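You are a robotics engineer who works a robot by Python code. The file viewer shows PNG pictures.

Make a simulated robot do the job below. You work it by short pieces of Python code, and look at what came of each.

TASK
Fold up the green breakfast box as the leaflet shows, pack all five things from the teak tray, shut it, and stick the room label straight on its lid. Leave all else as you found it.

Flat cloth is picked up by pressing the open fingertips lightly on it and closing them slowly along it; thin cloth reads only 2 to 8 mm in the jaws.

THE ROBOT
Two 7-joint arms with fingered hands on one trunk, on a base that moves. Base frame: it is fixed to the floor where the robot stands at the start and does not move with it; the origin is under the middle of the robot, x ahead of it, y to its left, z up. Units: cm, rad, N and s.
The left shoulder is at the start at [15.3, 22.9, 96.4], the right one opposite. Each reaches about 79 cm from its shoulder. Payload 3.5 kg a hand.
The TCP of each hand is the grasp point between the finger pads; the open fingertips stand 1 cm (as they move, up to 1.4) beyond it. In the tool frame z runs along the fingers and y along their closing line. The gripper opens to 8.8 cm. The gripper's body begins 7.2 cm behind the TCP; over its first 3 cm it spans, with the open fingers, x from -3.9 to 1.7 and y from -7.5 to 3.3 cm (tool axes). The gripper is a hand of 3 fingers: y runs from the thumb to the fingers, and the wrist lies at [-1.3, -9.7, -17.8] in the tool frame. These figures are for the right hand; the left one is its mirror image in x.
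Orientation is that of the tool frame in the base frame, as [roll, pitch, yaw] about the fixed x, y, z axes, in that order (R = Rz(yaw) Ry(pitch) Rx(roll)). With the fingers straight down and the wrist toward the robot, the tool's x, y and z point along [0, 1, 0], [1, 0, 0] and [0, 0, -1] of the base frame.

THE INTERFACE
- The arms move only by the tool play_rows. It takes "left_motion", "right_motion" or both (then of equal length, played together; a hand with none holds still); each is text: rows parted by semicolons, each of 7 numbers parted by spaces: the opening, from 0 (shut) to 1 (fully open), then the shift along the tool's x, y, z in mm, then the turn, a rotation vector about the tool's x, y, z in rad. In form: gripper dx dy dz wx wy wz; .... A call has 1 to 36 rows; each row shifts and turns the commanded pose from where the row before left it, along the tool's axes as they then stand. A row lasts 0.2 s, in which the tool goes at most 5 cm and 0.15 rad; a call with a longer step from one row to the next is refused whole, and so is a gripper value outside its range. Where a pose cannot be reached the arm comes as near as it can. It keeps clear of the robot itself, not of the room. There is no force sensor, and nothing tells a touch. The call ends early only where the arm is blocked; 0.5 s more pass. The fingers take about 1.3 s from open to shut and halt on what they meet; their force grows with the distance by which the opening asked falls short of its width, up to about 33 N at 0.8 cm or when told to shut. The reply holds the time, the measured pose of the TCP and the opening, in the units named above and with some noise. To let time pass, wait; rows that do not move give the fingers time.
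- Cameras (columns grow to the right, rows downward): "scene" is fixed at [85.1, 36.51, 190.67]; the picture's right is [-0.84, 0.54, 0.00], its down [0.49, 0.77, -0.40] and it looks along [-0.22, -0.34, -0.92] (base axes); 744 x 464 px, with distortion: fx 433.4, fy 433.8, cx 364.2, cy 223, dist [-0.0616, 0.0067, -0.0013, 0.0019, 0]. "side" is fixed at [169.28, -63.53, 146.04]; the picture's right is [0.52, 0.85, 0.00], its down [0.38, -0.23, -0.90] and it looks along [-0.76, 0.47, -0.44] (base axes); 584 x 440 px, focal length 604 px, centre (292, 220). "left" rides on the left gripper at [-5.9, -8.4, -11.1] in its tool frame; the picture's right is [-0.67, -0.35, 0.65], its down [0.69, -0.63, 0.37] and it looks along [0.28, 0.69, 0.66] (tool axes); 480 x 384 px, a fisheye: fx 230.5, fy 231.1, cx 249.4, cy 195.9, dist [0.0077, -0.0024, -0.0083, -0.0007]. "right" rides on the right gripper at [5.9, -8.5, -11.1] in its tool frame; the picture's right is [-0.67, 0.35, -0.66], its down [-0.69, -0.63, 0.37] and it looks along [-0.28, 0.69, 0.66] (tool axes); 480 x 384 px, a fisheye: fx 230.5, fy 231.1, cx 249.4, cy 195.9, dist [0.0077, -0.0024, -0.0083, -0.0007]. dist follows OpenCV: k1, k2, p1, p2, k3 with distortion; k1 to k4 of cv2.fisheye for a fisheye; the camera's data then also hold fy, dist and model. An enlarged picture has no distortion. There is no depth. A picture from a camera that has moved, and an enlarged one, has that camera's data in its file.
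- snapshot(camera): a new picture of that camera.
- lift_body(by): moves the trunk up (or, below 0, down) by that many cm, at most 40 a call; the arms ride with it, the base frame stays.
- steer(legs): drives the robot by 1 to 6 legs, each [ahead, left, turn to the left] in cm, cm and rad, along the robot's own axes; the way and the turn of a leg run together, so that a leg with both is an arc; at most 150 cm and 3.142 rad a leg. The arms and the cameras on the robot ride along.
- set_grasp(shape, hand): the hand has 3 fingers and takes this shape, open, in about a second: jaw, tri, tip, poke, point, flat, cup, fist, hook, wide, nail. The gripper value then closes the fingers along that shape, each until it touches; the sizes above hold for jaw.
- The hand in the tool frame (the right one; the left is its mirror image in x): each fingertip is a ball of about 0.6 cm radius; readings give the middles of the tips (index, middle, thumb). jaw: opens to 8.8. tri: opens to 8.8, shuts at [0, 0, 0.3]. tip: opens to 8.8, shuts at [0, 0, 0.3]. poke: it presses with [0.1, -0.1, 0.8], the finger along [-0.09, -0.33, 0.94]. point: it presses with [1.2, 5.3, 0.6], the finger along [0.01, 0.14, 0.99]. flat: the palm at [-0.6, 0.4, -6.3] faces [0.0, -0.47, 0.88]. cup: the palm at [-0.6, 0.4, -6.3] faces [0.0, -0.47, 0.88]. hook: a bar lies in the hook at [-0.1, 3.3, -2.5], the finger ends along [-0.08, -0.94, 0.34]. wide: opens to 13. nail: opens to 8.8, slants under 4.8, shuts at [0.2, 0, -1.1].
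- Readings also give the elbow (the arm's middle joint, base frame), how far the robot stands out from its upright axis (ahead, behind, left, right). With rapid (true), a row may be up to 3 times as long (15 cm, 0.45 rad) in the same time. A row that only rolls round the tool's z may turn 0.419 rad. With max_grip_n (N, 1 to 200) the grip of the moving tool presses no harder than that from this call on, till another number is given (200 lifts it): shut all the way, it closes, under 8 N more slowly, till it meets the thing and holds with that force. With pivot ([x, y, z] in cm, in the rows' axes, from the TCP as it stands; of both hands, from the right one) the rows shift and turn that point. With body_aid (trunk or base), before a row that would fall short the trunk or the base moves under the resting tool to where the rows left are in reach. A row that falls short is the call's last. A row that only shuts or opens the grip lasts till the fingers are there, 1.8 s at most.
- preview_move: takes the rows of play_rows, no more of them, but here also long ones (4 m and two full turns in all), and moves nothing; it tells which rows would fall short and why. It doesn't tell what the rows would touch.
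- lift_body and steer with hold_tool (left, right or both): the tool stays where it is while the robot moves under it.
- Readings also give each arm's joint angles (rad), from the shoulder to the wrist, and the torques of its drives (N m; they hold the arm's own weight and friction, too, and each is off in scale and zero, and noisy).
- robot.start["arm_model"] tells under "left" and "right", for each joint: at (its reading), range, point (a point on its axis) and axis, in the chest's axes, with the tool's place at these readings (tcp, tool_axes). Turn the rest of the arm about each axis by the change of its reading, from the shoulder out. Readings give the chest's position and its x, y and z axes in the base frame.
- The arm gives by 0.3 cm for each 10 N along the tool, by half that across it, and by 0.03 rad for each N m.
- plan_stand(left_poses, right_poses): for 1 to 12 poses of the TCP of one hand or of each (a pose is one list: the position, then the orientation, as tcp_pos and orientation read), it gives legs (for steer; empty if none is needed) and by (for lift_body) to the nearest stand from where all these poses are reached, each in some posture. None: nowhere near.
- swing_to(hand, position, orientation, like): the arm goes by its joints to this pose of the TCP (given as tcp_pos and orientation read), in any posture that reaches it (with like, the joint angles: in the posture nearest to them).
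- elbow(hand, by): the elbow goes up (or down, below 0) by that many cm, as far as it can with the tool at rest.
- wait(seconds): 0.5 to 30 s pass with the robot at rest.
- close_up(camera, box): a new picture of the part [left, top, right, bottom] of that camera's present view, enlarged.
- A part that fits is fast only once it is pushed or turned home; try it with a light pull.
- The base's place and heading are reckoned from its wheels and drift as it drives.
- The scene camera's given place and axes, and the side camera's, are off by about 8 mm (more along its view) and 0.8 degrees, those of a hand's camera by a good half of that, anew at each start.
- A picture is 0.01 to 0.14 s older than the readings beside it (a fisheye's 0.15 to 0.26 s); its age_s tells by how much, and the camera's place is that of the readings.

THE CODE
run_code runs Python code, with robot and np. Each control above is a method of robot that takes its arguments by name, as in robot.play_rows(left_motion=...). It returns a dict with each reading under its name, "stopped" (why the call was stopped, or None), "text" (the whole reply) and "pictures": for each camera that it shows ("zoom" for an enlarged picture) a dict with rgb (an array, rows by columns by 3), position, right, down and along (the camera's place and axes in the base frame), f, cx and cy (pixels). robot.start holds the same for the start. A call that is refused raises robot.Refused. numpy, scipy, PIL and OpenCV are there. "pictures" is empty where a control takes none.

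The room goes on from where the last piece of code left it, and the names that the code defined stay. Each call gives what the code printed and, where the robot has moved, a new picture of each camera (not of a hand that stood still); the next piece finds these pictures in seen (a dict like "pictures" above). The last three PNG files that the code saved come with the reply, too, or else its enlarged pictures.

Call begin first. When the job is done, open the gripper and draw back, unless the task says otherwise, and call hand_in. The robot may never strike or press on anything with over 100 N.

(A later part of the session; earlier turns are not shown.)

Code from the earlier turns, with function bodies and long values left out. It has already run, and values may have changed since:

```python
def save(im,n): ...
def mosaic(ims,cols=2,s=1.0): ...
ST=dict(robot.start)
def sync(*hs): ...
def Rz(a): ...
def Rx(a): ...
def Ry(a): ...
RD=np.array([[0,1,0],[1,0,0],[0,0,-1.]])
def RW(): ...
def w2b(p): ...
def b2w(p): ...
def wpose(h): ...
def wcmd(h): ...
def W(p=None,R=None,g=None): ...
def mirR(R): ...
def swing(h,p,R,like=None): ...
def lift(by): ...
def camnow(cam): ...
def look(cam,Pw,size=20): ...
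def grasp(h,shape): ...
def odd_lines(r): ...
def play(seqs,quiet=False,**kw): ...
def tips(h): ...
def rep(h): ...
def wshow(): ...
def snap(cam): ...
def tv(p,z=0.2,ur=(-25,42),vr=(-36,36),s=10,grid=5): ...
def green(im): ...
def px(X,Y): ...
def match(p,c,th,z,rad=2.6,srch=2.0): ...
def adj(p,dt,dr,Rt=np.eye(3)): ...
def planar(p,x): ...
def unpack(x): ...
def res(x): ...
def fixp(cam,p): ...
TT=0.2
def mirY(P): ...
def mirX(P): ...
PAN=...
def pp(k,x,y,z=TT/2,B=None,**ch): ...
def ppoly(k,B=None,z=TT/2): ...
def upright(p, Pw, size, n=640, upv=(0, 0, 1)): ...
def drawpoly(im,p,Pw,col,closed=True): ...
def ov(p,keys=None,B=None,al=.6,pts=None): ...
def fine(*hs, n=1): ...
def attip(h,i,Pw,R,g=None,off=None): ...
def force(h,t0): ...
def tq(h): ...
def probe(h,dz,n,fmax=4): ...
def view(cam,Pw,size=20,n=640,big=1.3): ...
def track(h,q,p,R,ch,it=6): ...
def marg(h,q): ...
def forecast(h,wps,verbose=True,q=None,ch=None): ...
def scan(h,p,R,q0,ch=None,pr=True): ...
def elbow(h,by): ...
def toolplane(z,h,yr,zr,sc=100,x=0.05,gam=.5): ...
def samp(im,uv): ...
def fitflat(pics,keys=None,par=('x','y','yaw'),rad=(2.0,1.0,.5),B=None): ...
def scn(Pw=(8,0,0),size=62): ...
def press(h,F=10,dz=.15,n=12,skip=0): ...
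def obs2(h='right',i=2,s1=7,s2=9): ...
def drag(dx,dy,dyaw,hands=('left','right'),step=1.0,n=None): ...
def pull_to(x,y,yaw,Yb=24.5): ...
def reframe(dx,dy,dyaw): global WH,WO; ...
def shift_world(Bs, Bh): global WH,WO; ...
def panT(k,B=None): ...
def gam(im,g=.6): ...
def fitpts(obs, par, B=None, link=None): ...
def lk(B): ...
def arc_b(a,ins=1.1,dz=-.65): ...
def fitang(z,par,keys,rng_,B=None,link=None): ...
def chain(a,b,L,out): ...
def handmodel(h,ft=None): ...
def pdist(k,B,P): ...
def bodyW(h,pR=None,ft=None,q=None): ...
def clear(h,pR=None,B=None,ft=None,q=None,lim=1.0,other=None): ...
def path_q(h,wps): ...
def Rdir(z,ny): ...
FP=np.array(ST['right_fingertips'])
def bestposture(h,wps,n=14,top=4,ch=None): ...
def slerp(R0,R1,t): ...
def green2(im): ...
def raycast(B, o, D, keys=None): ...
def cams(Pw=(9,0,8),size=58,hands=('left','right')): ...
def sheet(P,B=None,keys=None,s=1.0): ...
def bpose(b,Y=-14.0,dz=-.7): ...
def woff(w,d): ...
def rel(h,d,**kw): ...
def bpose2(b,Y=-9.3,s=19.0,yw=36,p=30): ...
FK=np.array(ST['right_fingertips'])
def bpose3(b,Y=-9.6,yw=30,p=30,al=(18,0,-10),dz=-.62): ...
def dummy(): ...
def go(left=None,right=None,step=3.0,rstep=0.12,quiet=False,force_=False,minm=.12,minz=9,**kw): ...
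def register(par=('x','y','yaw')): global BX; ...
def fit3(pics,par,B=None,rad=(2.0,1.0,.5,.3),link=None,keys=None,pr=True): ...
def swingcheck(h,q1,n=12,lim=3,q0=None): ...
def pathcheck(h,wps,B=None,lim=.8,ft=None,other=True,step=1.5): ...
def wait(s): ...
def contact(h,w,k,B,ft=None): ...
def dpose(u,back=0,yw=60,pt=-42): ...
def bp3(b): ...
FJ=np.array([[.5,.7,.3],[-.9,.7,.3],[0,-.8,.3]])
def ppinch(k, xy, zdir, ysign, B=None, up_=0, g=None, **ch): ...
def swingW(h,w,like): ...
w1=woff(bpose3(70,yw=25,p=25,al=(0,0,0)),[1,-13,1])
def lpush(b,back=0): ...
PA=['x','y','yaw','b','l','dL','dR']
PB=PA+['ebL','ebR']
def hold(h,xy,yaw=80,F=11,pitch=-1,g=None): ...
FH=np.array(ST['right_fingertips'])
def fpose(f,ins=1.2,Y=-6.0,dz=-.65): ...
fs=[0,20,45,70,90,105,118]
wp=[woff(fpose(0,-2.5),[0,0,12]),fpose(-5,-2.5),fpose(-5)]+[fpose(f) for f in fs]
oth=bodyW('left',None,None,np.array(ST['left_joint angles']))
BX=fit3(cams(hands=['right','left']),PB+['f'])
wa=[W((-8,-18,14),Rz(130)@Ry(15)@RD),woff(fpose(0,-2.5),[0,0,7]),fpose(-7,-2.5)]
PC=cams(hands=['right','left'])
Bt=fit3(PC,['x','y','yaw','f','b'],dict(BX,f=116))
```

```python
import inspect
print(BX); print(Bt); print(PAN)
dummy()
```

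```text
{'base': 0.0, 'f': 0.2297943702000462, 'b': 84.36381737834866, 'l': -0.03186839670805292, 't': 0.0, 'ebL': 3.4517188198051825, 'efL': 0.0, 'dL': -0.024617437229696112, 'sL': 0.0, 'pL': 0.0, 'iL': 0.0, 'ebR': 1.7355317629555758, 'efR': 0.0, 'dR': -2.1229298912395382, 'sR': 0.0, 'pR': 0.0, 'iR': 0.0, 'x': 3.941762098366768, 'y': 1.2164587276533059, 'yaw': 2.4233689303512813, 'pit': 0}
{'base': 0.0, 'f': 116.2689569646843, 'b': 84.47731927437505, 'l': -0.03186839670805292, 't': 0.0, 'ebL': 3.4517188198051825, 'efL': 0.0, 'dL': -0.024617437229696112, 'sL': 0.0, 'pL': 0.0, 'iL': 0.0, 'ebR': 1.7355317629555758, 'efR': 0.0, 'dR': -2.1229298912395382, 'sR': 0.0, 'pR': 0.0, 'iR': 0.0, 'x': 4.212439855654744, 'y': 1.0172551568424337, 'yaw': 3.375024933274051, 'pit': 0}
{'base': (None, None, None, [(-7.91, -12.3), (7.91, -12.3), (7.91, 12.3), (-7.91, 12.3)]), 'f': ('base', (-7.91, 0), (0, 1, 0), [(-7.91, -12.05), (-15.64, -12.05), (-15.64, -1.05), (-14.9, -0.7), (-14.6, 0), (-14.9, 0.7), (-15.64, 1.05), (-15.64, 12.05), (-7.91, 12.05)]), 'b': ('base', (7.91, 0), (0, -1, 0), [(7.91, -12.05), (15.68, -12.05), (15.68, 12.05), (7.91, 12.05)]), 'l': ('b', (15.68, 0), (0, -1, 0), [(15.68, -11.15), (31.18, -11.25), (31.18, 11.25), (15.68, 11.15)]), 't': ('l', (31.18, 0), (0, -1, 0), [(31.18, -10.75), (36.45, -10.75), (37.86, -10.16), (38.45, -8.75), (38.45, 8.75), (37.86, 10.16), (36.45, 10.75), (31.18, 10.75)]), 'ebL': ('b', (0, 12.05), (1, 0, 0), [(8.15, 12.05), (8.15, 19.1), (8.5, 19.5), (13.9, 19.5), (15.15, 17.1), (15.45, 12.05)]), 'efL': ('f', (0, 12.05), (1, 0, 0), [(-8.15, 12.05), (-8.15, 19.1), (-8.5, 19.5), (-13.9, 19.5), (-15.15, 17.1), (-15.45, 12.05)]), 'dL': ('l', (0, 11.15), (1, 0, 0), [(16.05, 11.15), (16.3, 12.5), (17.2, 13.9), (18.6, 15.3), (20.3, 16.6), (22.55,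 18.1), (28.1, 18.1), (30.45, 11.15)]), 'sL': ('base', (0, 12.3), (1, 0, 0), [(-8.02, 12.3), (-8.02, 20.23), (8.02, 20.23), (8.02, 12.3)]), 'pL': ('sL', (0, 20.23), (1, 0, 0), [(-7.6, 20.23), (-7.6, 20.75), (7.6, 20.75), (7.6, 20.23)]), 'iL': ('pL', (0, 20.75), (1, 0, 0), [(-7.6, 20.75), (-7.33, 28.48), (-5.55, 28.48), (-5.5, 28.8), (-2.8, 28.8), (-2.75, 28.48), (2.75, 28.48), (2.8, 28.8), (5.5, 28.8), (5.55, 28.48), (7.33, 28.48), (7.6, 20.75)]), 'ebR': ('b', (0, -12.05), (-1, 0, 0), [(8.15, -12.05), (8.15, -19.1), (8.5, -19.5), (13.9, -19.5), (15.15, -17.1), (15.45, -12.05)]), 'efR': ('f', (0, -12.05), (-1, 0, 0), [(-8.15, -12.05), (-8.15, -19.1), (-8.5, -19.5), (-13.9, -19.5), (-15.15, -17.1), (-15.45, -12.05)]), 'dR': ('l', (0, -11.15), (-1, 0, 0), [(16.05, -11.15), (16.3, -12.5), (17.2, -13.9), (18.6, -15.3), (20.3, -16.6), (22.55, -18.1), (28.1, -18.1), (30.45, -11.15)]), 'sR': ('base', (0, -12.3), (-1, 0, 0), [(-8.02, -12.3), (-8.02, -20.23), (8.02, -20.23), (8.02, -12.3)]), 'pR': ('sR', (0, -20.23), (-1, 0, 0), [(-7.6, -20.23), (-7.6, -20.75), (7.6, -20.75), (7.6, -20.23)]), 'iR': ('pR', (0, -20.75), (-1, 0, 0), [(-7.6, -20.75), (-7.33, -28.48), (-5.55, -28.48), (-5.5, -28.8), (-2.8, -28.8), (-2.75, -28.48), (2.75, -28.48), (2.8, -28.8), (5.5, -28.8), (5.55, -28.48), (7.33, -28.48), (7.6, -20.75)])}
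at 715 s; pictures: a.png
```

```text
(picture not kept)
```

```python
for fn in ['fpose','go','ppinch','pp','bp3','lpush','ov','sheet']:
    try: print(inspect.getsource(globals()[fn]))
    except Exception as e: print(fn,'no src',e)
pics=cams()
print([ (p['rgb'].shape) for p in pics])
save(mosaic([p['rgb'] for p in pics],2) if 'n' else None) if False else None
import types
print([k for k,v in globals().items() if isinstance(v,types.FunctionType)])
dummy()
```

```text
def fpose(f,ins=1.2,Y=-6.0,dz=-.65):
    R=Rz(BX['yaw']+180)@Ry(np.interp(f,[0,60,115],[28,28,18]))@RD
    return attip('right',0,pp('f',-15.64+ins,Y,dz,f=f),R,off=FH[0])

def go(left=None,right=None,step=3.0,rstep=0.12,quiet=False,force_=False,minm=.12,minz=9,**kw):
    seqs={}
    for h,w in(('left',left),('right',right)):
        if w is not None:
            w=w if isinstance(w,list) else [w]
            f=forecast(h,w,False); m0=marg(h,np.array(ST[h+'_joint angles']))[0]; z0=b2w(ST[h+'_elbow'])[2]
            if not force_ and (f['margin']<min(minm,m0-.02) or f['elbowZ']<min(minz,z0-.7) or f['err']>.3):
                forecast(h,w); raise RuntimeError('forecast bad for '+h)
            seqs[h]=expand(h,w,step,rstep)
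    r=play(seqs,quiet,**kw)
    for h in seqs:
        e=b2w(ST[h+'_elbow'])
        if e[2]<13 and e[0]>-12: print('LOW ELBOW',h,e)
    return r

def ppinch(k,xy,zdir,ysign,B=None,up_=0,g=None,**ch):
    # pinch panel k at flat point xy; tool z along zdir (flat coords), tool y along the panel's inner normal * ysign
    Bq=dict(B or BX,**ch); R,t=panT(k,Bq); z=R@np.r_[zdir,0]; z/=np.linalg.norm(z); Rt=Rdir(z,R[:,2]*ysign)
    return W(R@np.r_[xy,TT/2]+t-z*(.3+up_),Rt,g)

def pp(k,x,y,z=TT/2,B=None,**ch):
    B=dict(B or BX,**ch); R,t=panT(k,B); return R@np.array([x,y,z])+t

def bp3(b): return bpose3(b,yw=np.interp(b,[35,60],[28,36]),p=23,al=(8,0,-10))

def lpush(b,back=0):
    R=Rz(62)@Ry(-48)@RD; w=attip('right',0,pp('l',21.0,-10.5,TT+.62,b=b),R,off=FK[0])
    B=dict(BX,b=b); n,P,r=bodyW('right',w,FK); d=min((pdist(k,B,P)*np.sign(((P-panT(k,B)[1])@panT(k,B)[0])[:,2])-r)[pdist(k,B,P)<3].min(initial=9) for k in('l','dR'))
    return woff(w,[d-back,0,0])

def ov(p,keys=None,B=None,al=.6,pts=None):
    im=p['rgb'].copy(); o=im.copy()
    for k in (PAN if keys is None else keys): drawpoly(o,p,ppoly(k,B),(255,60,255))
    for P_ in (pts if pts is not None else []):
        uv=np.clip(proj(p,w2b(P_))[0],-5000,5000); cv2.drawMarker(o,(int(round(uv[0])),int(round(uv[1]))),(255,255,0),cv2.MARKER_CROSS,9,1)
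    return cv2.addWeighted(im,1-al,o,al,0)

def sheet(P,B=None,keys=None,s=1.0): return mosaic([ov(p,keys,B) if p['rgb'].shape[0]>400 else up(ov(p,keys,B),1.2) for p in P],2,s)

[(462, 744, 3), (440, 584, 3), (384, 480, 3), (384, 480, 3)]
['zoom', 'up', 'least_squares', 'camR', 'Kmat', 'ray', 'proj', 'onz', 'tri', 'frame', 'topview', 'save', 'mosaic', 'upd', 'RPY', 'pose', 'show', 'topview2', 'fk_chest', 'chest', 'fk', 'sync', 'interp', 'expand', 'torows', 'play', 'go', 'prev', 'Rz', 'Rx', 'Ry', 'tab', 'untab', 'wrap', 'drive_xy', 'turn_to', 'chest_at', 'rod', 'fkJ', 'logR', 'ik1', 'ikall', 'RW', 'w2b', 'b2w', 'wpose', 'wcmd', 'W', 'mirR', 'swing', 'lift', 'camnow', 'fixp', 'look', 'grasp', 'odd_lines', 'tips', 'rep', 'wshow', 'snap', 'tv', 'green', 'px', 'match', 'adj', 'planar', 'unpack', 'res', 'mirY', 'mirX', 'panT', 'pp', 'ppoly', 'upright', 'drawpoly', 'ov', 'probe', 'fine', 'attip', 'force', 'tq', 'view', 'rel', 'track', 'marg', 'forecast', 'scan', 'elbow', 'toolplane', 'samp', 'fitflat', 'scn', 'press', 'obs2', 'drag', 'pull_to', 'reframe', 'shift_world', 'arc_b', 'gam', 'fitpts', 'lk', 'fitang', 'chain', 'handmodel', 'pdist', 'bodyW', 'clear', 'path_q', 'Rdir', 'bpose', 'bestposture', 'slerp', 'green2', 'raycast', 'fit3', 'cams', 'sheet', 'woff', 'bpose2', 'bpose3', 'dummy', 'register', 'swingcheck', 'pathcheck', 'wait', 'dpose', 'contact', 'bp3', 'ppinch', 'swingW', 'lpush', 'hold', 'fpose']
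at 715 s; pictures: a.png
```

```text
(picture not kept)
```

```python
wait(20)
go(right=[fpose(f) for f in (110,104,98)],quiet=True)
pics=cams()
Bt=fit3(pics,['x','y','yaw','b','f'],dict(Bt,f=98))
save(sheet(pics,Bt))
print(tips('right'))
```

```text
x=4.23 y=1.00 yaw=3.3(0.1) b=84.5(0.1) f=95.5(0.4) | n [72, 74, 44, 47] med 0.065
Traceback (most recent call last):
  File "code105", line 6, in <module>
    save(sheet(pics,Bt))
    ~~~~^^^^^^^^^^^^^^^^
TypeError: save() missing 1 required positional argument: 'n'
at 736 s; pictures: scene, right, side, 781_zoom.png, 782_zoom.png
```

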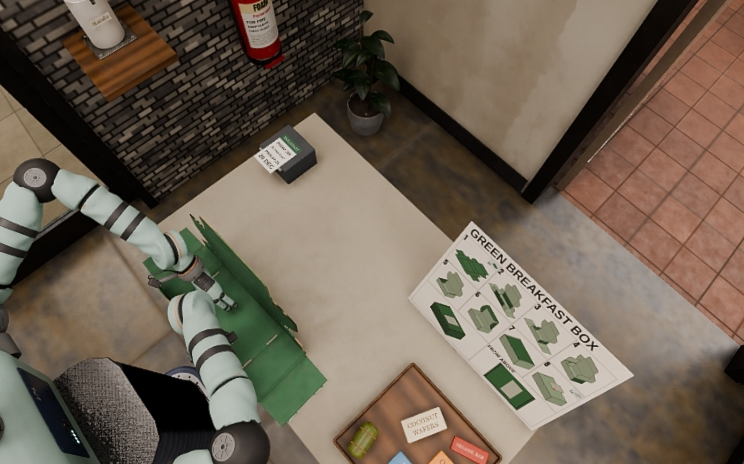

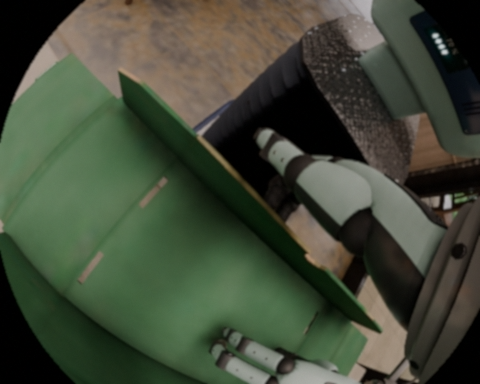

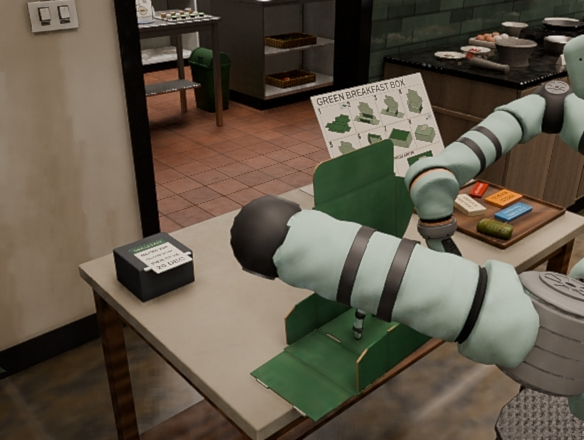

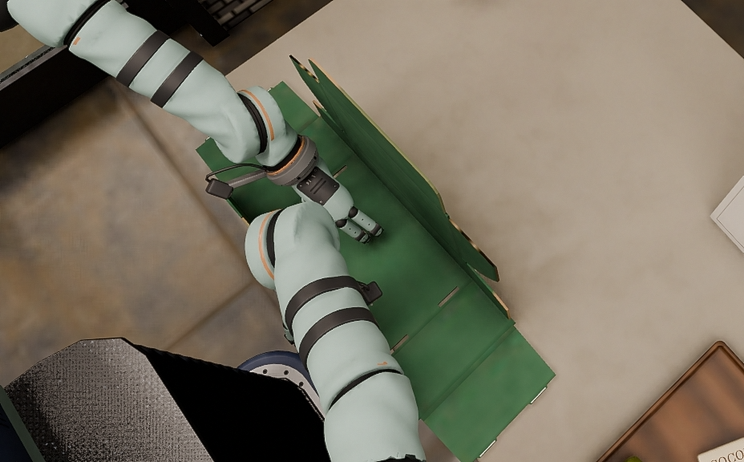

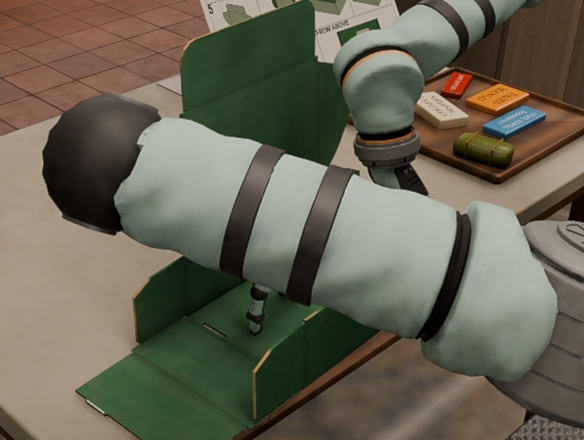

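```python
go(right=[fpose(f) for f in (94,90,86)],quiet=True)
pics=cams()
Bt=fit3(pics,['x','y','yaw','b','f'],dict(Bt,f=88))
save(sheet(pics,Bt),'a.png')
print(tips('right'))
```

```text
x=4.19 y=1.05 yaw=3.4(0.1) b=84.4(0.1) f=86.0(0.4) | n [72, 77, 50, 47] med 0.087
[[-4.88 -4.84  6.94]
 [-4.99 -3.24  6.31]
 [-6.71 -8.39  8.37]]
at 737 s; pictures: scene, right, side, a.png
```

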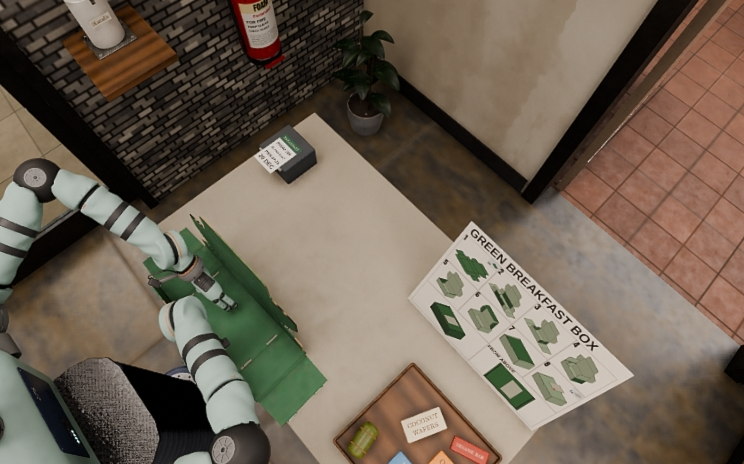

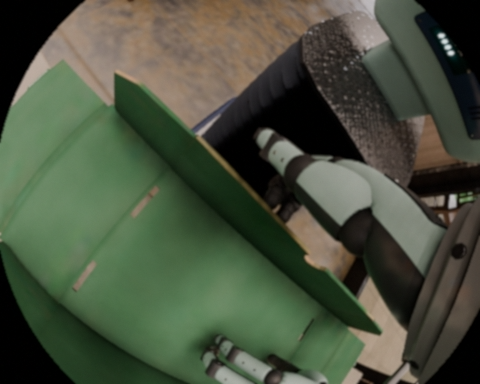

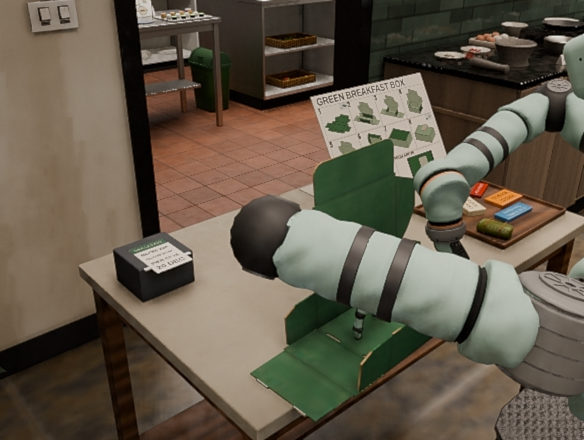

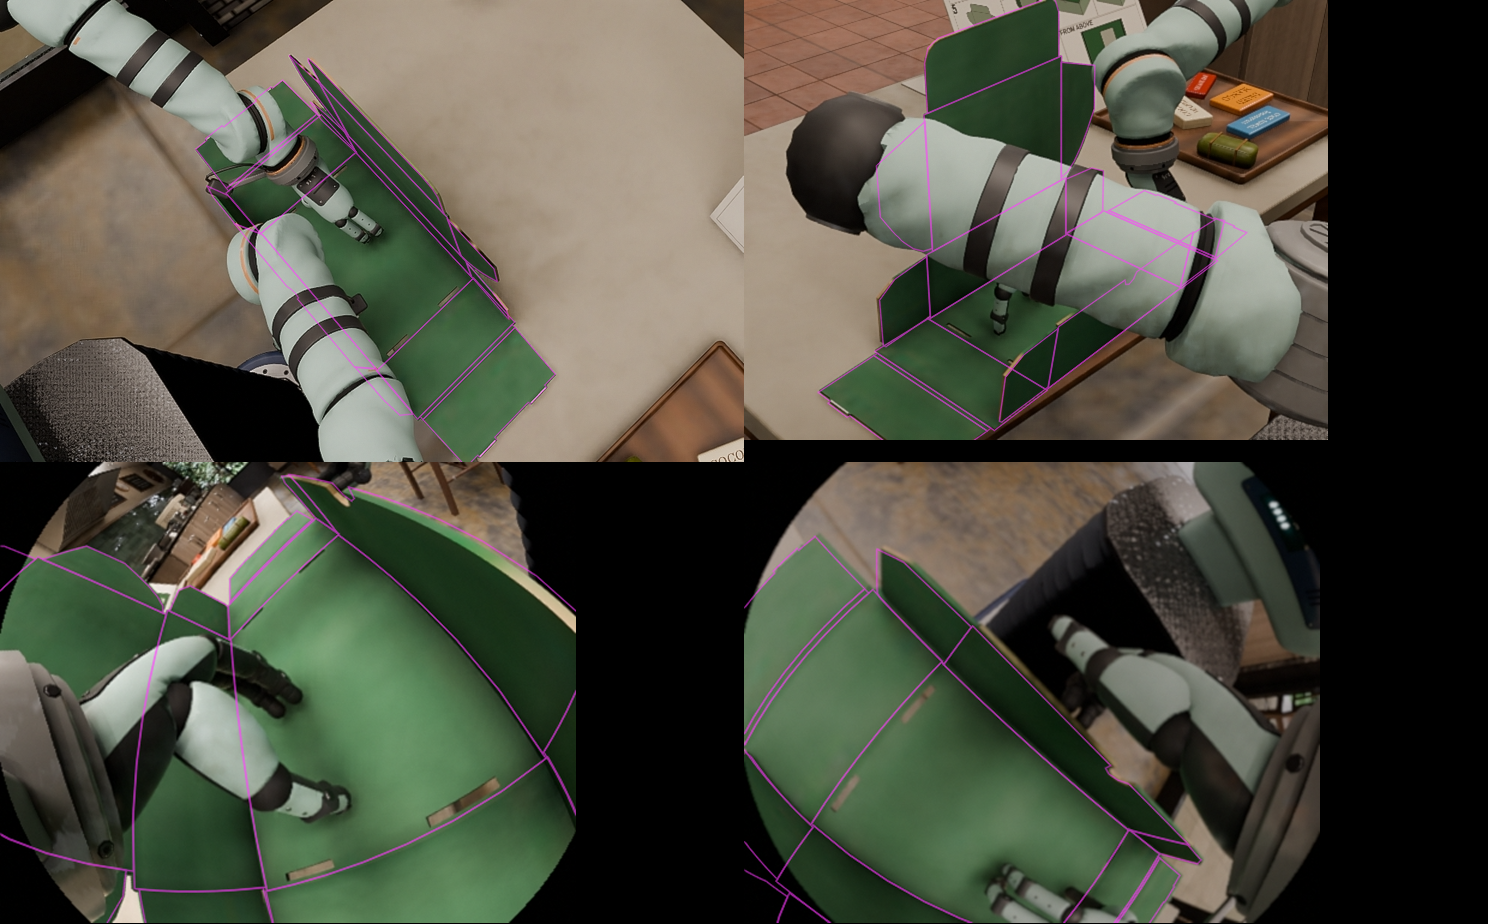

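```python
BX.update(Bt)
go(right=[fpose(f) for f in (90,96,102,108,113,117)],quiet=True)
pics=cams(); Bt=fit3(pics,['x','y','yaw','b','f'],dict(BX,f=113))
wait(15)
go(right=[fpose(f) for f in (110,102,94,88,82)],quiet=True)
pics=cams(); Bt=fit3(pics,['x','y','yaw','b','f'],dict(BX,f=90))
save(sheet(pics,Bt),'a.png')
print(tips('right'))
```

```text
x=4.21 y=1.01 yaw=3.4(0.1) b=84.5(0.1) f=113.6(0.4) | n [77, 65, 74, 33] med 0.052
x=4.22 y=1.05 yaw=3.3(0.1) b=84.5(0.1) f=92.2(0.3) | n [73, 79, 49, 44] med 0.080
[[-4.97 -5.07  6.64]
 [-5.21 -3.54  6.15]
 [-6.89 -8.73  8.14]]
at 755 s; pictures: scene, side, a.png
```

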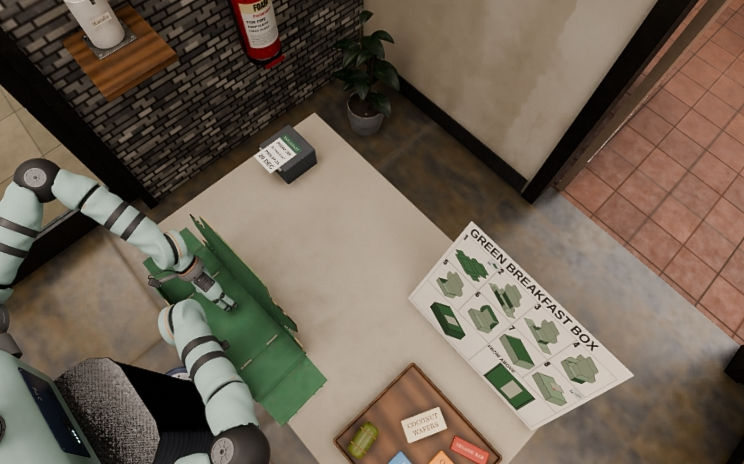

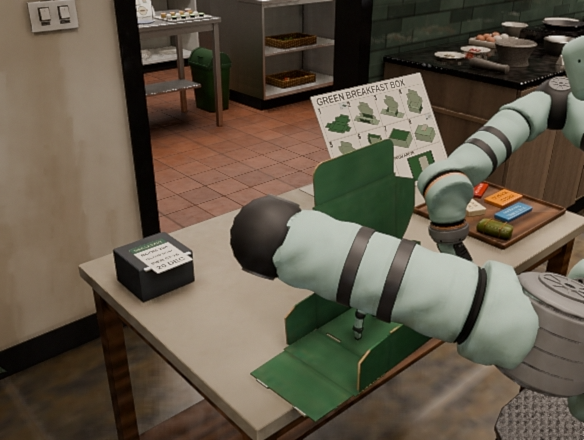

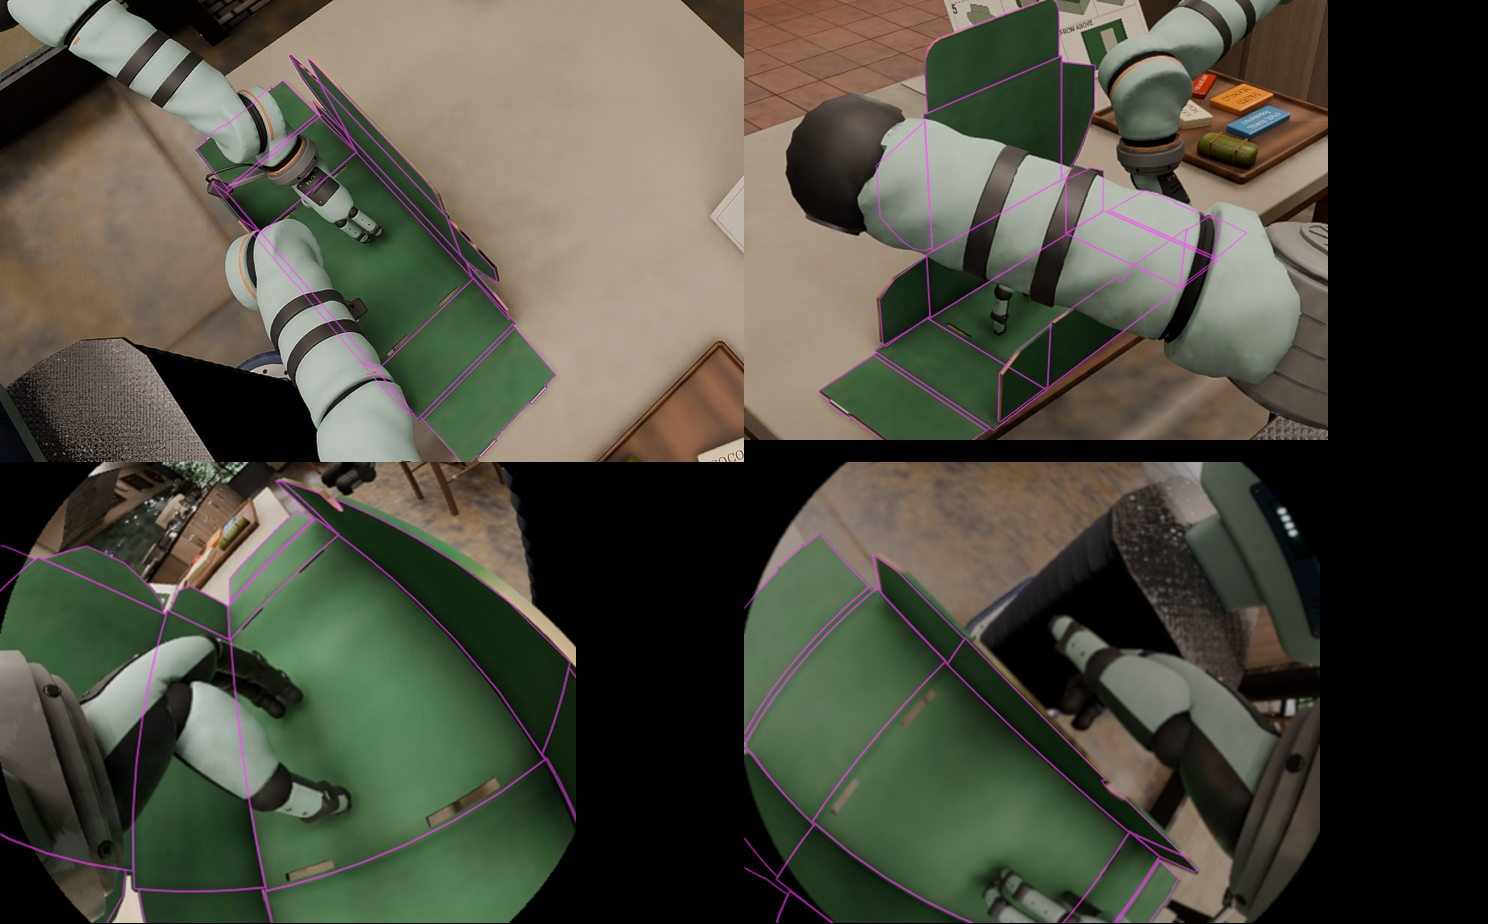

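```python
BX.update(Bt)
print(FK,FP,FH,FJ)
dummy()
```

```text
[[ 0.14  0.74  0.4 ]
 [-0.83 -0.27 -3.57]
 [ 0.89  0.1  -3.23]] [[ 0.99  5.33  0.  ]
 [-0.77 -0.68 -4.76]
 [ 1.36  2.66 -2.26]] [[ 0.72  2.85 -1.28]
 [-0.94  3.32 -0.69]
 [ 4.12  4.13 -3.68]] [[ 0.5  0.7  0.3]
 [-0.9  0.7  0.3]
 [ 0.  -0.8  0.3]]
at 755 s; pictures: a.png
```

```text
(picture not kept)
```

```python
def epose(h,k,a,R,ft,i=0,r=5.6,ht=3.8,back=0,B=None):
    B=dict(B or BX,**{k:a}); sx=-1 if k[1]=='f' else 1; sy=1 if k[2]=='L' else -1
    off=np.array(ft[i])*([-1,1,1] if h=='left' else 1)
    return attip(h,i,pp(k,sx*(7.91+ht),sy*(12.05+r),-.6-back,B=B),R,off=off)
def ftm(h,ft): return np.array(ft)*([-1,1,1] if h=='left' else 1)
oth=bodyW('left',None,None,np.array(ST['left_joint angles']))
import itertools,time
for k,azs in (('efR',(50,65,80)),('ebR',(85,100,115))):
  for az,el,roll in itertools.product(azs,(35,50),(0,90,180,270)):
    z=np.array([np.cos(np.radians(az))*np.cos(np.radians(el)),np.sin(np.radians(az))*np.cos(np.radians(el)),-np.sin(np.radians(el))])
    R=Rdir(z,(0,0,1))@Rz(roll)
    out={}
    for a in (0,30,60,90,115):
        w=epose('right',k,a,R,FK); B=dict(BX,**{k:a})
        for kk,v in clear('right',w,B,FK,None,.5,oth).items():
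            if kk!='idxtip-'+k: out[kk]=min(out.get(kk,9),v)
    print(k,az,el,roll,out)
dummy()
```

```text
efR 50 35 0 {'idx-efR': -0.1}
efR 50 35 90 {'idx-efR': -0.1, 'thb-f': -0.9, 'thb-efR': -0.9, 'midtip-efR': 0.4, 'thbtip-efR': 0.3}
efR 50 35 180 {'mid-efR': 0.2, 'midtip-efR': 0.0}
efR 50 35 270 {'idx-efR': -0.8, 'mid-efR': -0.8, 'idx-f': -0.2, 'mid-f': -0.0}
efR 50 50 0 {'idx-efR': -0.5, 'mid-efR': 0.2, 'thbtip-efR': 0.3}
efR 50 50 90 {'idx-efR': -0.3, 'thb-f': -1.3, 'thb-efR': -0.8, 'midtip-efR': 0.2, 'thbtip-efR': 0.0}
efR 50 50 180 {'palm-f': 0.3, 'mid-efR': -0.0, 'midtip-efR': -0.3, 'palm-efR': 0.4}
efR 50 50 270 {'idx-efR': -0.9, 'mid-efR': -0.6, 'idx-f': -0.1}
efR 65 35 0 {'idx-efR': 0.0, 'mid-efR': 0.3}
efR 65 35 90 {'idx-efR': -0.5, 'thb-f': -0.7, 'thb-efR': -0.7}
efR 65 35 180 {}
efR 65 35 270 {'idx-efR': -0.2, 'mid-efR': -0.6}
efR 65 50 0 {'idx-efR': -0.3, 'mid-efR': 0.0}
efR 65 50 90 {'idx-efR': -0.6, 'thb-f': -1.1, 'thb-efR': -0.7, 'thbtip-efR': 0.5}
efR 65 50 180 {'midtip-efR': 0.2}
efR 65 50 270 {'idx-efR': -0.4, 'mid-efR': -0.8}
efR 80 35 0 {'idx-efR': 0.2, 'mid-efR': 0.1, 'wrist-table': 0.3}
efR 80 35 90 {'idx-efR': -0.7, 'thb-f': -0.7, 'thb-efR': -0.7}
efR 80 35 180 {'idx-efR': 0.1, 'thbtip-efR': 0.5}
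efR 80 35 270 {'idx-efR': 0.2, 'mid-efR': 0.2}
efR 80 50 0 {'idx-efR': -0.2, 'mid-efR': -0.1}
efR 80 50 90 {'idx-efR': -0.7, 'mid-efR': 0.5, 'thb-f': -1.3, 'thb-efR': -1.1}
efR 80 50 180 {'idx-efR': 0.1, 'thbtip-efR': 0.4}
efR 80 50 270 {'idx-efR': 0.1, 'mid-efR': -0.4}
ebR 85 35 0 {'idx-ebR': -0.5, 'wrist-table': 0.4}
ebR 85 35 90 {'thbtip-ebR': 0.2}
ebR 85 35 180 {'idx-ebR': -0.1, 'cam-dR': -0.6}
ebR 85 35 270 {'idx-ebR': -0.6, 'mid-ebR': -0.0, 'flange-dR': -0.2}
ebR 85 50 0 {'idx-ebR': -0.5, 'thbtip-ebR': 0.4, 'mid-ebR': 0.2}
ebR 85 50 90 {'thbtip-ebR': 0.2, 'idx-ebR': 0.4}
ebR 85 50 180 {'idx-ebR': -0.2, 'mid-ebR': 0.3, 'thb-dR': 0.1, 'flange-dR': -0.2, 'cam-dR': -2.0, 'cam-l': -1.3}
ebR 85 50 270 {'idx-ebR': -0.7, 'mid-ebR': -0.0, 'flange-dR': -2.9, 'wrist-dR': -0.9}
ebR 100 35 0 {'idx-ebR': -0.4, 'wrist-table': 0.4}
ebR 100 35 90 {'thbtip-ebR': 0.2, 'idx-ebR': 0.3}
ebR 100 35 180 {'idx-ebR': 0.3, 'cam-dR': -1.9, 'cam-l': 0.4}
ebR 100 35 270 {'idx-ebR': -0.5, 'mid-ebR': -0.0, 'flange-dR': -1.4, 'palm-dR': 0.1}
ebR 100 50 0 {'idx-ebR': -0.5, 'thbtip-ebR': 0.4, 'mid-ebR': -0.0}
ebR 100 50 90 {'thbtip-ebR': 0.2, 'idx-ebR': 0.0}
ebR 100 50 180 {'idx-ebR': 0.3, 'mid-ebR': 0.1, 'thb-dR': -0.1, 'flange-dR': -0.5, 'wrist-dR': 0.5, 'cam-dR': -2.2, 'cam-l': -1.4}
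ebR 100 50 270 {'idx-ebR': -0.5, 'mid-ebR': -0.0, 'palm-dR': -0.1, 'flange-dR': -2.8, 'wrist-dR': -0.7, 'thb-b': -0.1, 'thb-ebR': -0.1, 'thb-dR': -0.2}
ebR 115 35 0 {'idx-ebR': -0.2, 'wrist-table': 0.4, 'mid-ebR': 0.2}
ebR 115 35 90 {'idx-ebR': -0.1}
ebR 115 35 180 {'cam-dR': -2.3, 'cam-l': -1.3}
ebR 115 35 270 {'idx-ebR': -0.7, 'mid-ebR': 0.1, 'palm-dR': -1.0, 'flange-dR': -0.2, 'thb-b': -0.8, 'thb-l': 0.4, 'thb-ebR': -0.8, 'thb-dR': -0.0}
ebR 115 50 0 {'idx-ebR': -0.4, 'mid-ebR': -0.3}
ebR 115 50 90 {'thbtip-ebR': 0.4, 'idx-ebR': -0.4, 'mid-ebR': 0.4}
ebR 115 50 180 {'mid-ebR': 0.3, 'thb-dR': -0.2, 'flange-dR': -0.8, 'wrist-dR': 0.3, 'cam-dR': -1.9, 'cam-l': -1.1}
ebR 115 50 270 {'idx-ebR': -0.8, 'mid-ebR': 0.1, 'palm-dR': -1.3, 'flange-dR': -1.6, 'thb-dR': -0.9, 'thb-b': -1.3, 'thb-l': -0.7, 'thb-ebR': -1.2}
at 755 s; pictures: a.png
```

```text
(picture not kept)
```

```python
def Raer(az,el,roll,h='right'):
    z=np.array([np.cos(np.radians(az))*np.cos(np.radians(el)),np.sin(np.radians(az))*np.cos(np.radians(el)),-np.sin(np.radians(el))])
    R=Rdir(z,(0,0,1))@Rz(roll)
    return Rz(BX['yaw'])@(R if h=='right' else mirR(R))
for k,o in (('efR',(65,40,180)),('efR',(65,50,180)),('efR',(60,45,0)),('ebR',(90,45,90)),('ebR',(100,45,45)),('ebR',(95,45,0)),('ebR',(90,35,135))):
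    R=Raer(*o); wps=[epose('right',k,a,R,FK) for a in (0,30,60,90,115)]
    print(k,o); bestposture('right',wps,top=2)
    forecast('right',[woff(wps[0],[0,-2,3])]+wps)
dummy()
```

```text
efR (65, 40, 180)
  start [ 2.13  1.39 -2.22  2.42 -1.91  0.84 -0.05] end [ 2.1   1.06 -2.07  2.17 -1.76  0.82  0.02] margin 0.10 elbowZ 40 sv 6.9
  start [ 1.18  1.43 -1.08  2.42  1.83 -1.42 -2.65] end [ 1.35  1.09 -1.16  2.17  1.84 -1.55 -2.51] margin 0.09 elbowZ 25 sv 9.4
right {'margin': 0.08, 'joint': 4.0, 'row': 10.0, 'n': 17.0, 'elbowZ': 36.2, 'err': 0.0, 'sv': 8.2} end q [ 1.89  1.13 -1.82  2.18 -1.89  1.03 -0.05] elbow [ -9.   -40.2   36.21]
efR (65, 50, 180)
  start [ 2.24  1.22 -2.26  2.37  1.84 -0.95 -2.69] end [ 2.2   0.92 -2.14  2.09  2.03 -0.94 -2.72] margin 0.15 elbowZ 42 sv 8.0
  start [ 1.15  1.26 -0.96  2.37  2.02 -1.85 -2.4 ] end [ 1.33  0.95 -1.07  2.09  2.02 -1.94 -2.32] margin 0.14 elbowZ 23 sv 9.6
right {'margin': 0.12, 'joint': 4.0, 'row': 9.0, 'n': 16.0, 'elbowZ': 37.1, 'err': 0.0, 'sv': 9.8} end q [ 1.95  1.01 -1.82  2.09 -1.84  1.23 -0.12] elbow [ -7.25 -37.05  37.19]
efR (60, 45, 0)
  start [ 1.45  1.59 -2.09  2.21  0.86  0.82 -0.22] end [ 1.46  1.32 -1.93  2.12  1.24  0.68 -0.37] margin 0.30 elbowZ 29 sv 6.3
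  start [ 1.05  1.63 -1.61  2.22  0.76  0.68 -0.06] end [ 1.07  1.35 -1.45  2.12  1.11  0.42 -0.18] margin 0.29 elbowZ 24 sv 4.5
right {'margin': 0.28, 'joint': 4.0, 'row': 19.0, 'n': 26.0, 'elbowZ': 18.1, 'err': 0.0, 'sv': 6.5} end q [ 0.68  1.26 -0.95  2.11  0.36  0.19  0.6 ] elbow [-22.15 -49.69  18.12]
ebR (90, 45, 90)
  start [ 1.62  1.32 -1.84  1.84  0.17 -0.02  2.45] end [ 1.56  1.29 -1.74  2.14  0.26 -0.42  2.56] margin 0.37 elbowZ 31 sv 6.1
  start [ 1.6   1.32 -1.82  1.84  0.64 -0.02  1.98] end [ 1.31  1.3  -1.44  2.14  0.59 -0.47  2.18] margin 0.37 elbowZ 27 sv 4.5
right {'margin': -0.73, 'joint': 5.0, 'row': 28.0, 'n': 31.0, 'elbowZ': 32.0, 'err': 0.0, 'sv': 5.5} end q [ 1.85  1.23 -2.1   2.14 -3.54  0.43 -0.23] elbow [-11.14 -43.11  35.13]
ebR (100, 45, 45)
  start [ 1.22  1.13 -1.33  1.31 -0.3   0.99  1.52] end [ 1.17  1.19 -1.32  1.72 -0.2   0.59  1.63] margin 0.79 elbowZ 22 sv 8.5
  start [ 1.38  1.14 -1.61  1.31 -0.06  1.01  1.36] end [ 1.34  1.21 -1.56  1.73  0.1   0.61  1.38] margin 0.79 elbowZ 25 sv 8.5
right {'margin': 0.61, 'joint': 4.0, 'row': 0.0, 'n': 27.0, 'elbowZ': 22.1, 'err': 0.0, 'sv': 8.4} end q [ 1.15  1.19 -1.28  1.72 -0.24  0.59  1.67] elbow [-14.24 -46.16  22.4 ]
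ebR (95, 45, 0)
  start [ 1.38  0.88 -1.58  0.82 -0.43  1.77  0.56] end [ 1.37  1.04 -1.55  1.39 -0.24  1.25  0.73] margin 0.78 elbowZ 22 sv 5.0
  start [ 1.26  0.86 -1.27  0.82 -0.69  1.77  0.67] end [ 1.16  1.01 -1.21  1.39 -0.53  1.25  0.92] margin 0.78 elbowZ 20 sv 4.9
right {'margin': 0.61, 'joint': 4.0, 'row': 0.0, 'n': 22.0, 'elbowZ': 20.2, 'err': 0.0, 'sv': 4.9} end q [ 1.22  1.02 -1.31  1.39 -0.44  1.24  0.87] elbow [-10.82 -42.42  20.89]
ebR (90, 35, 135)
  start [ 1.17  1.24 -1.08  1.82 -1.97  0.91 -1.59] end [ 1.19  1.19 -1.11  2.11 -2.32  1.03 -1.19] margin 0.40 elbowZ 24 sv 8.0
  start [ 1.39  1.28 -1.38  1.82 -1.84  0.73 -1.52] end [ 1.41  1.24 -1.38  2.11 -2.27  0.86 -1.04] margin 0.39 elbowZ 28 sv 6.5
right {'margin': 0.35, 'joint': 4.0, 'row': 9.0, 'n': 25.0, 'elbowZ': 35.5, 'err': 0.0, 'sv': 3.1} end q [ 1.88  1.2  -1.98  2.11 -2.29  0.52 -0.65] elbow [-10.57 -42.2   36.03]
at 755 s; pictures: a.png
```

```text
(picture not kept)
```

```python
def Rhook(th,p=28,h='right'):
    R=Rz(180+th)@Ry(p)@RD
    return Rz(BX['yaw'])@(R if h=='right' else mirR(R))
for p in (28,15):
 for th0,th1 in ((10,70),(20,90)):
    As=(0,20,40,60,80,100,115); wps=[epose('right','efR',a,Rhook(np.interp(a,[0,115],[th0,th1]),p),FH,r=5.6,ht=4.5) for a in As]
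    out={}
    for a,w in zip(As,wps):
        for kk,v in clear('right',w,dict(BX,efR=a),FH,None,.5,oth).items():
            if kk!='idxtip-efR' and v<out.get(kk,(9,))[0]: out[kk]=(v,a)
    print(p,th0,th1,out); forecast('right',[woff(wps[0],[-1.5,0,0])]+wps)
dummy()
```

```text
28 10 70 {'midtip-efR': (-0.7, 80), 'mid-efR': (-0.1, 115)}
right {'margin': 0.33, 'joint': 4.0, 'row': 3.0, 'n': 17.0, 'elbowZ': 36.8, 'err': 0.0, 'sv': 11.3} end q [ 2.04  0.78 -1.85  1.92 -1.76  1.44 -0.27] elbow [ -4.79 -30.2   38.36]
28 20 90 {'midtip-efR': (-0.6, 115)}
right {'margin': 0.31, 'joint': 4.0, 'row': 3.0, 'n': 17.0, 'elbowZ': 36.9, 'err': 0.0, 'sv': 11.3} end q [ 2.07  0.8  -1.88  1.98 -1.8   1.4  -0.55] elbow [ -5.14 -30.5   39.17]
15 10 70 {'midtip-efR': (-0.6, 100), 'cam-dR': (0.1, 80), 'cam-l': (-0.2, 80), 'mid-efR': (-0.1, 115)}
right {'margin': 0.52, 'joint': 4.0, 'row': 2.0, 'n': 17.0, 'elbowZ': 36.3, 'err': 0.0, 'sv': 11.1} end q [ 2.07  0.62 -1.9   1.76 -1.74  1.66 -0.39] elbow [ -3.83 -25.15  38.19]
15 20 90 {'midtip-efR': (-0.4, 115)}
right {'margin': 0.5, 'joint': 4.0, 'row': 3.0, 'n': 17.0, 'elbowZ': 36.6, 'err': 0.0, 'sv': 11.6} end q [ 2.12  0.63 -1.93  1.88 -1.83  1.59 -0.57] elbow [ -4.27 -25.18  39.54]
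at 755 s; pictures: a.png
```

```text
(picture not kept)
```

```python
def touch(h,w,k,B,ft,side=-1,gap=0,s0=3.0,n_=None):
    nrm=panT(k,B)[0][:,2]*side if n_ is None else np.array(n_,float)
    n,P,r=bodyW(h,w,ft)
    for s in np.arange(s0,-3,-.04):
        if (pdist(k,B,P+s*nrm)-r).min()<=gap: return woff(w,s*nrm)
    return w
def efpose(h,a,gap=0):
    k='ef'+h[0].upper(); w=epose(h,k,a,Rhook(np.interp(a,[0,115],[20,90]),28,h),FH,r=5.4,ht=4.4)
    return touch(h,w,k,dict(BX,**{k:a}),ftm(h,FH),gap=gap)
wps=[woff(wcmd_w('right'),[-1,0,0]) if 'wcmd_w' in globals() else W(wcmd('right')[0]+[-1,0,0],wcmd('right')[1]),efpose('right',0,1.5)]
pathcheck('right',wps)
go(right=wps,quiet=True)
go(right=[efpose('right',a) for a in (0,15,30,45,60)],quiet=True)
pics=cams(); Bt=fit3(pics,['x','y','yaw','b','f','efR'],dict(BX,efR=60))
save(sheet(pics,Bt),'a.png')
```

```text
right rows 9 {}
x=4.28 y=1.06 yaw=3.6(0.1) b=84.6(0.1) f=91.3(0.4) efR=59.5(1.0) | n [81, 79, 41, 42] med 0.076
at 758 s; pictures: scene, right, side, a.png
```

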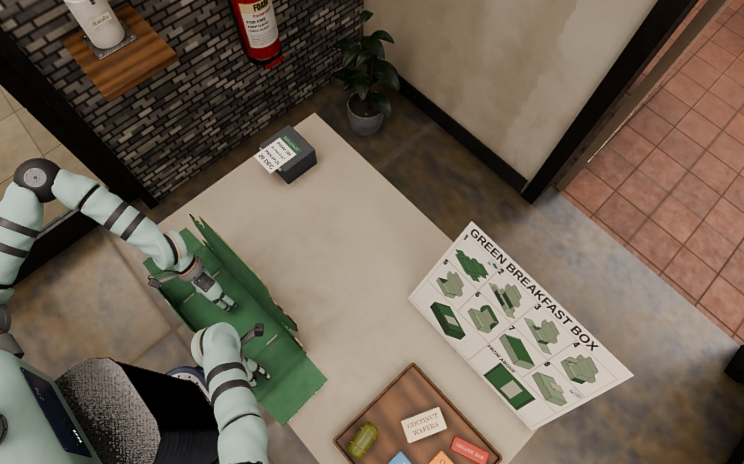

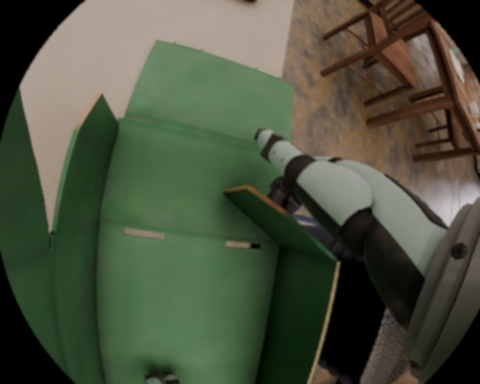

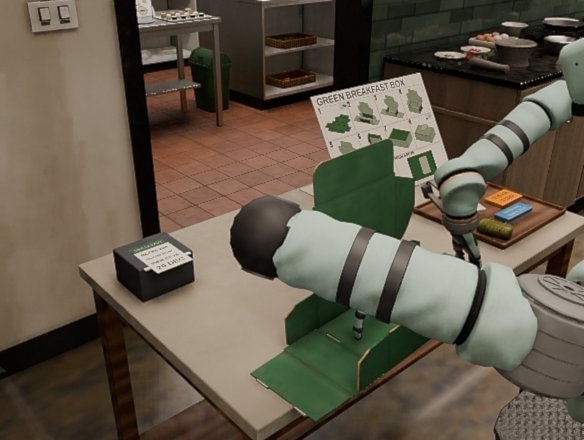

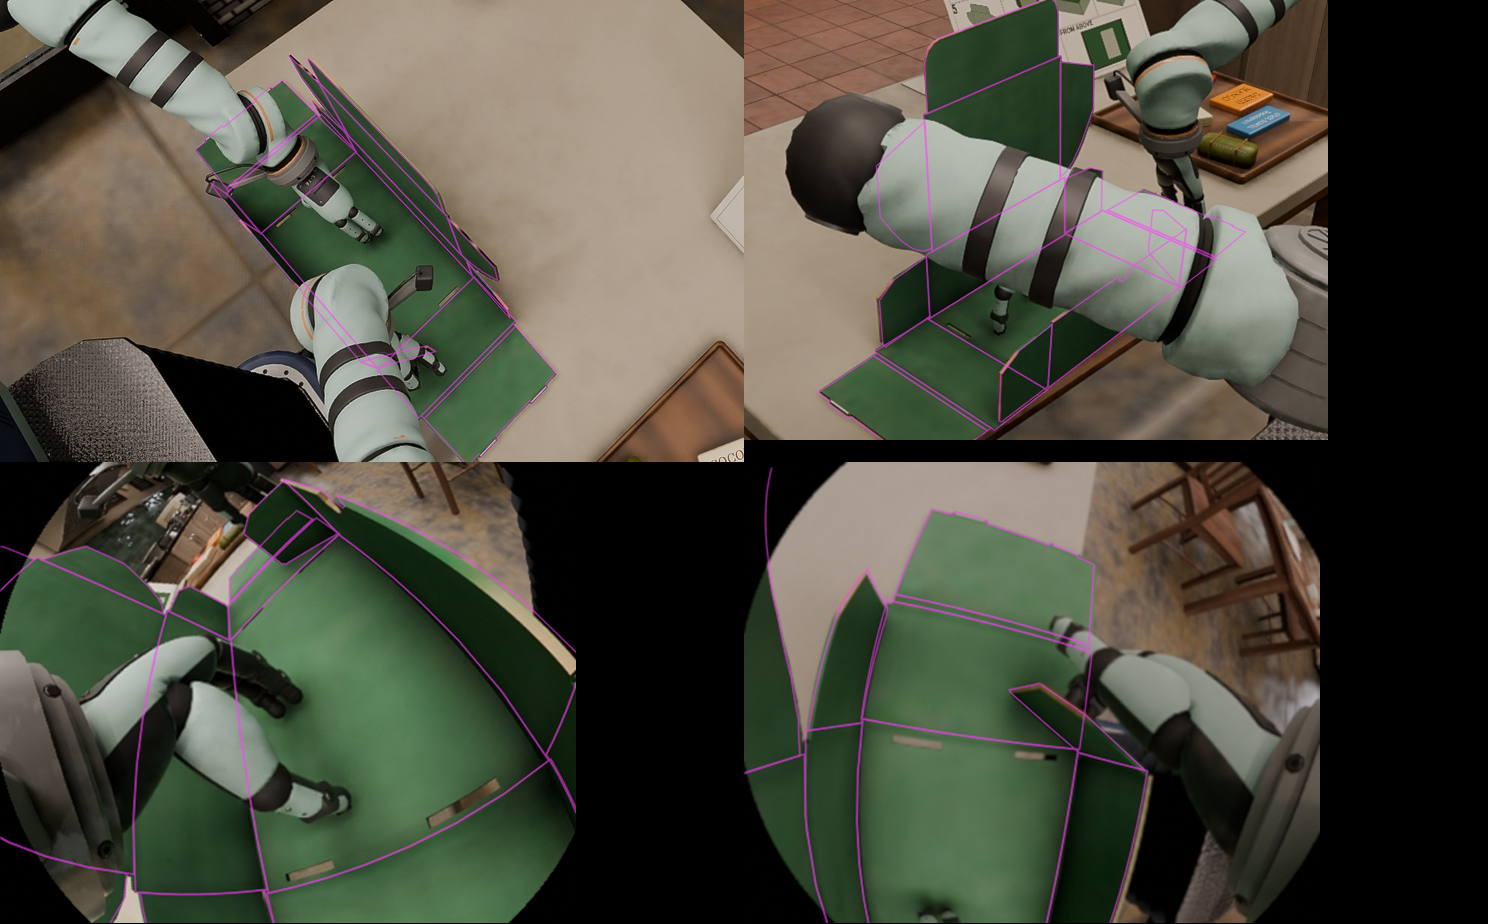

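```python
BX.update({k:Bt[k] for k in ('x','y','yaw','b','f')})
go(right=[efpose('right',a) for a in (70,80,90,100,108,115)],quiet=True)
pics=cams(); Bt=fit3(pics,['x','y','yaw','b','f','efR'],dict(BX,efR=115))
wait(15)
go(right=[efpose('right',a) for a in (105,95,85,75)],quiet=True)
pics2=cams(); Bt=fit3(pics2,['x','y','yaw','b','f','efR'],dict(BX,efR=90))
save(mosaic([ov(pics[3],None,dict(Bt,efR=115)),ov(pics2[3],None,Bt),ov(pics[2],None,dict(Bt,efR=115)),ov(pics2[2],None,Bt)],2,1.3),'a.png')
```

```text
x=4.31 y=1.03 yaw=3.7(0.1) b=84.7(0.1) f=89.5(0.4) efR=118.6(2.3) | n [78, 76, 36, 36] med 0.062
x=4.27 y=0.99 yaw=3.5(0.1) b=84.6(0.1) f=83.7(0.4) efR=88.5(1.3) | n [79, 77, 43, 41] med 0.091
at 776 s; pictures: scene, right, side, a.png
```

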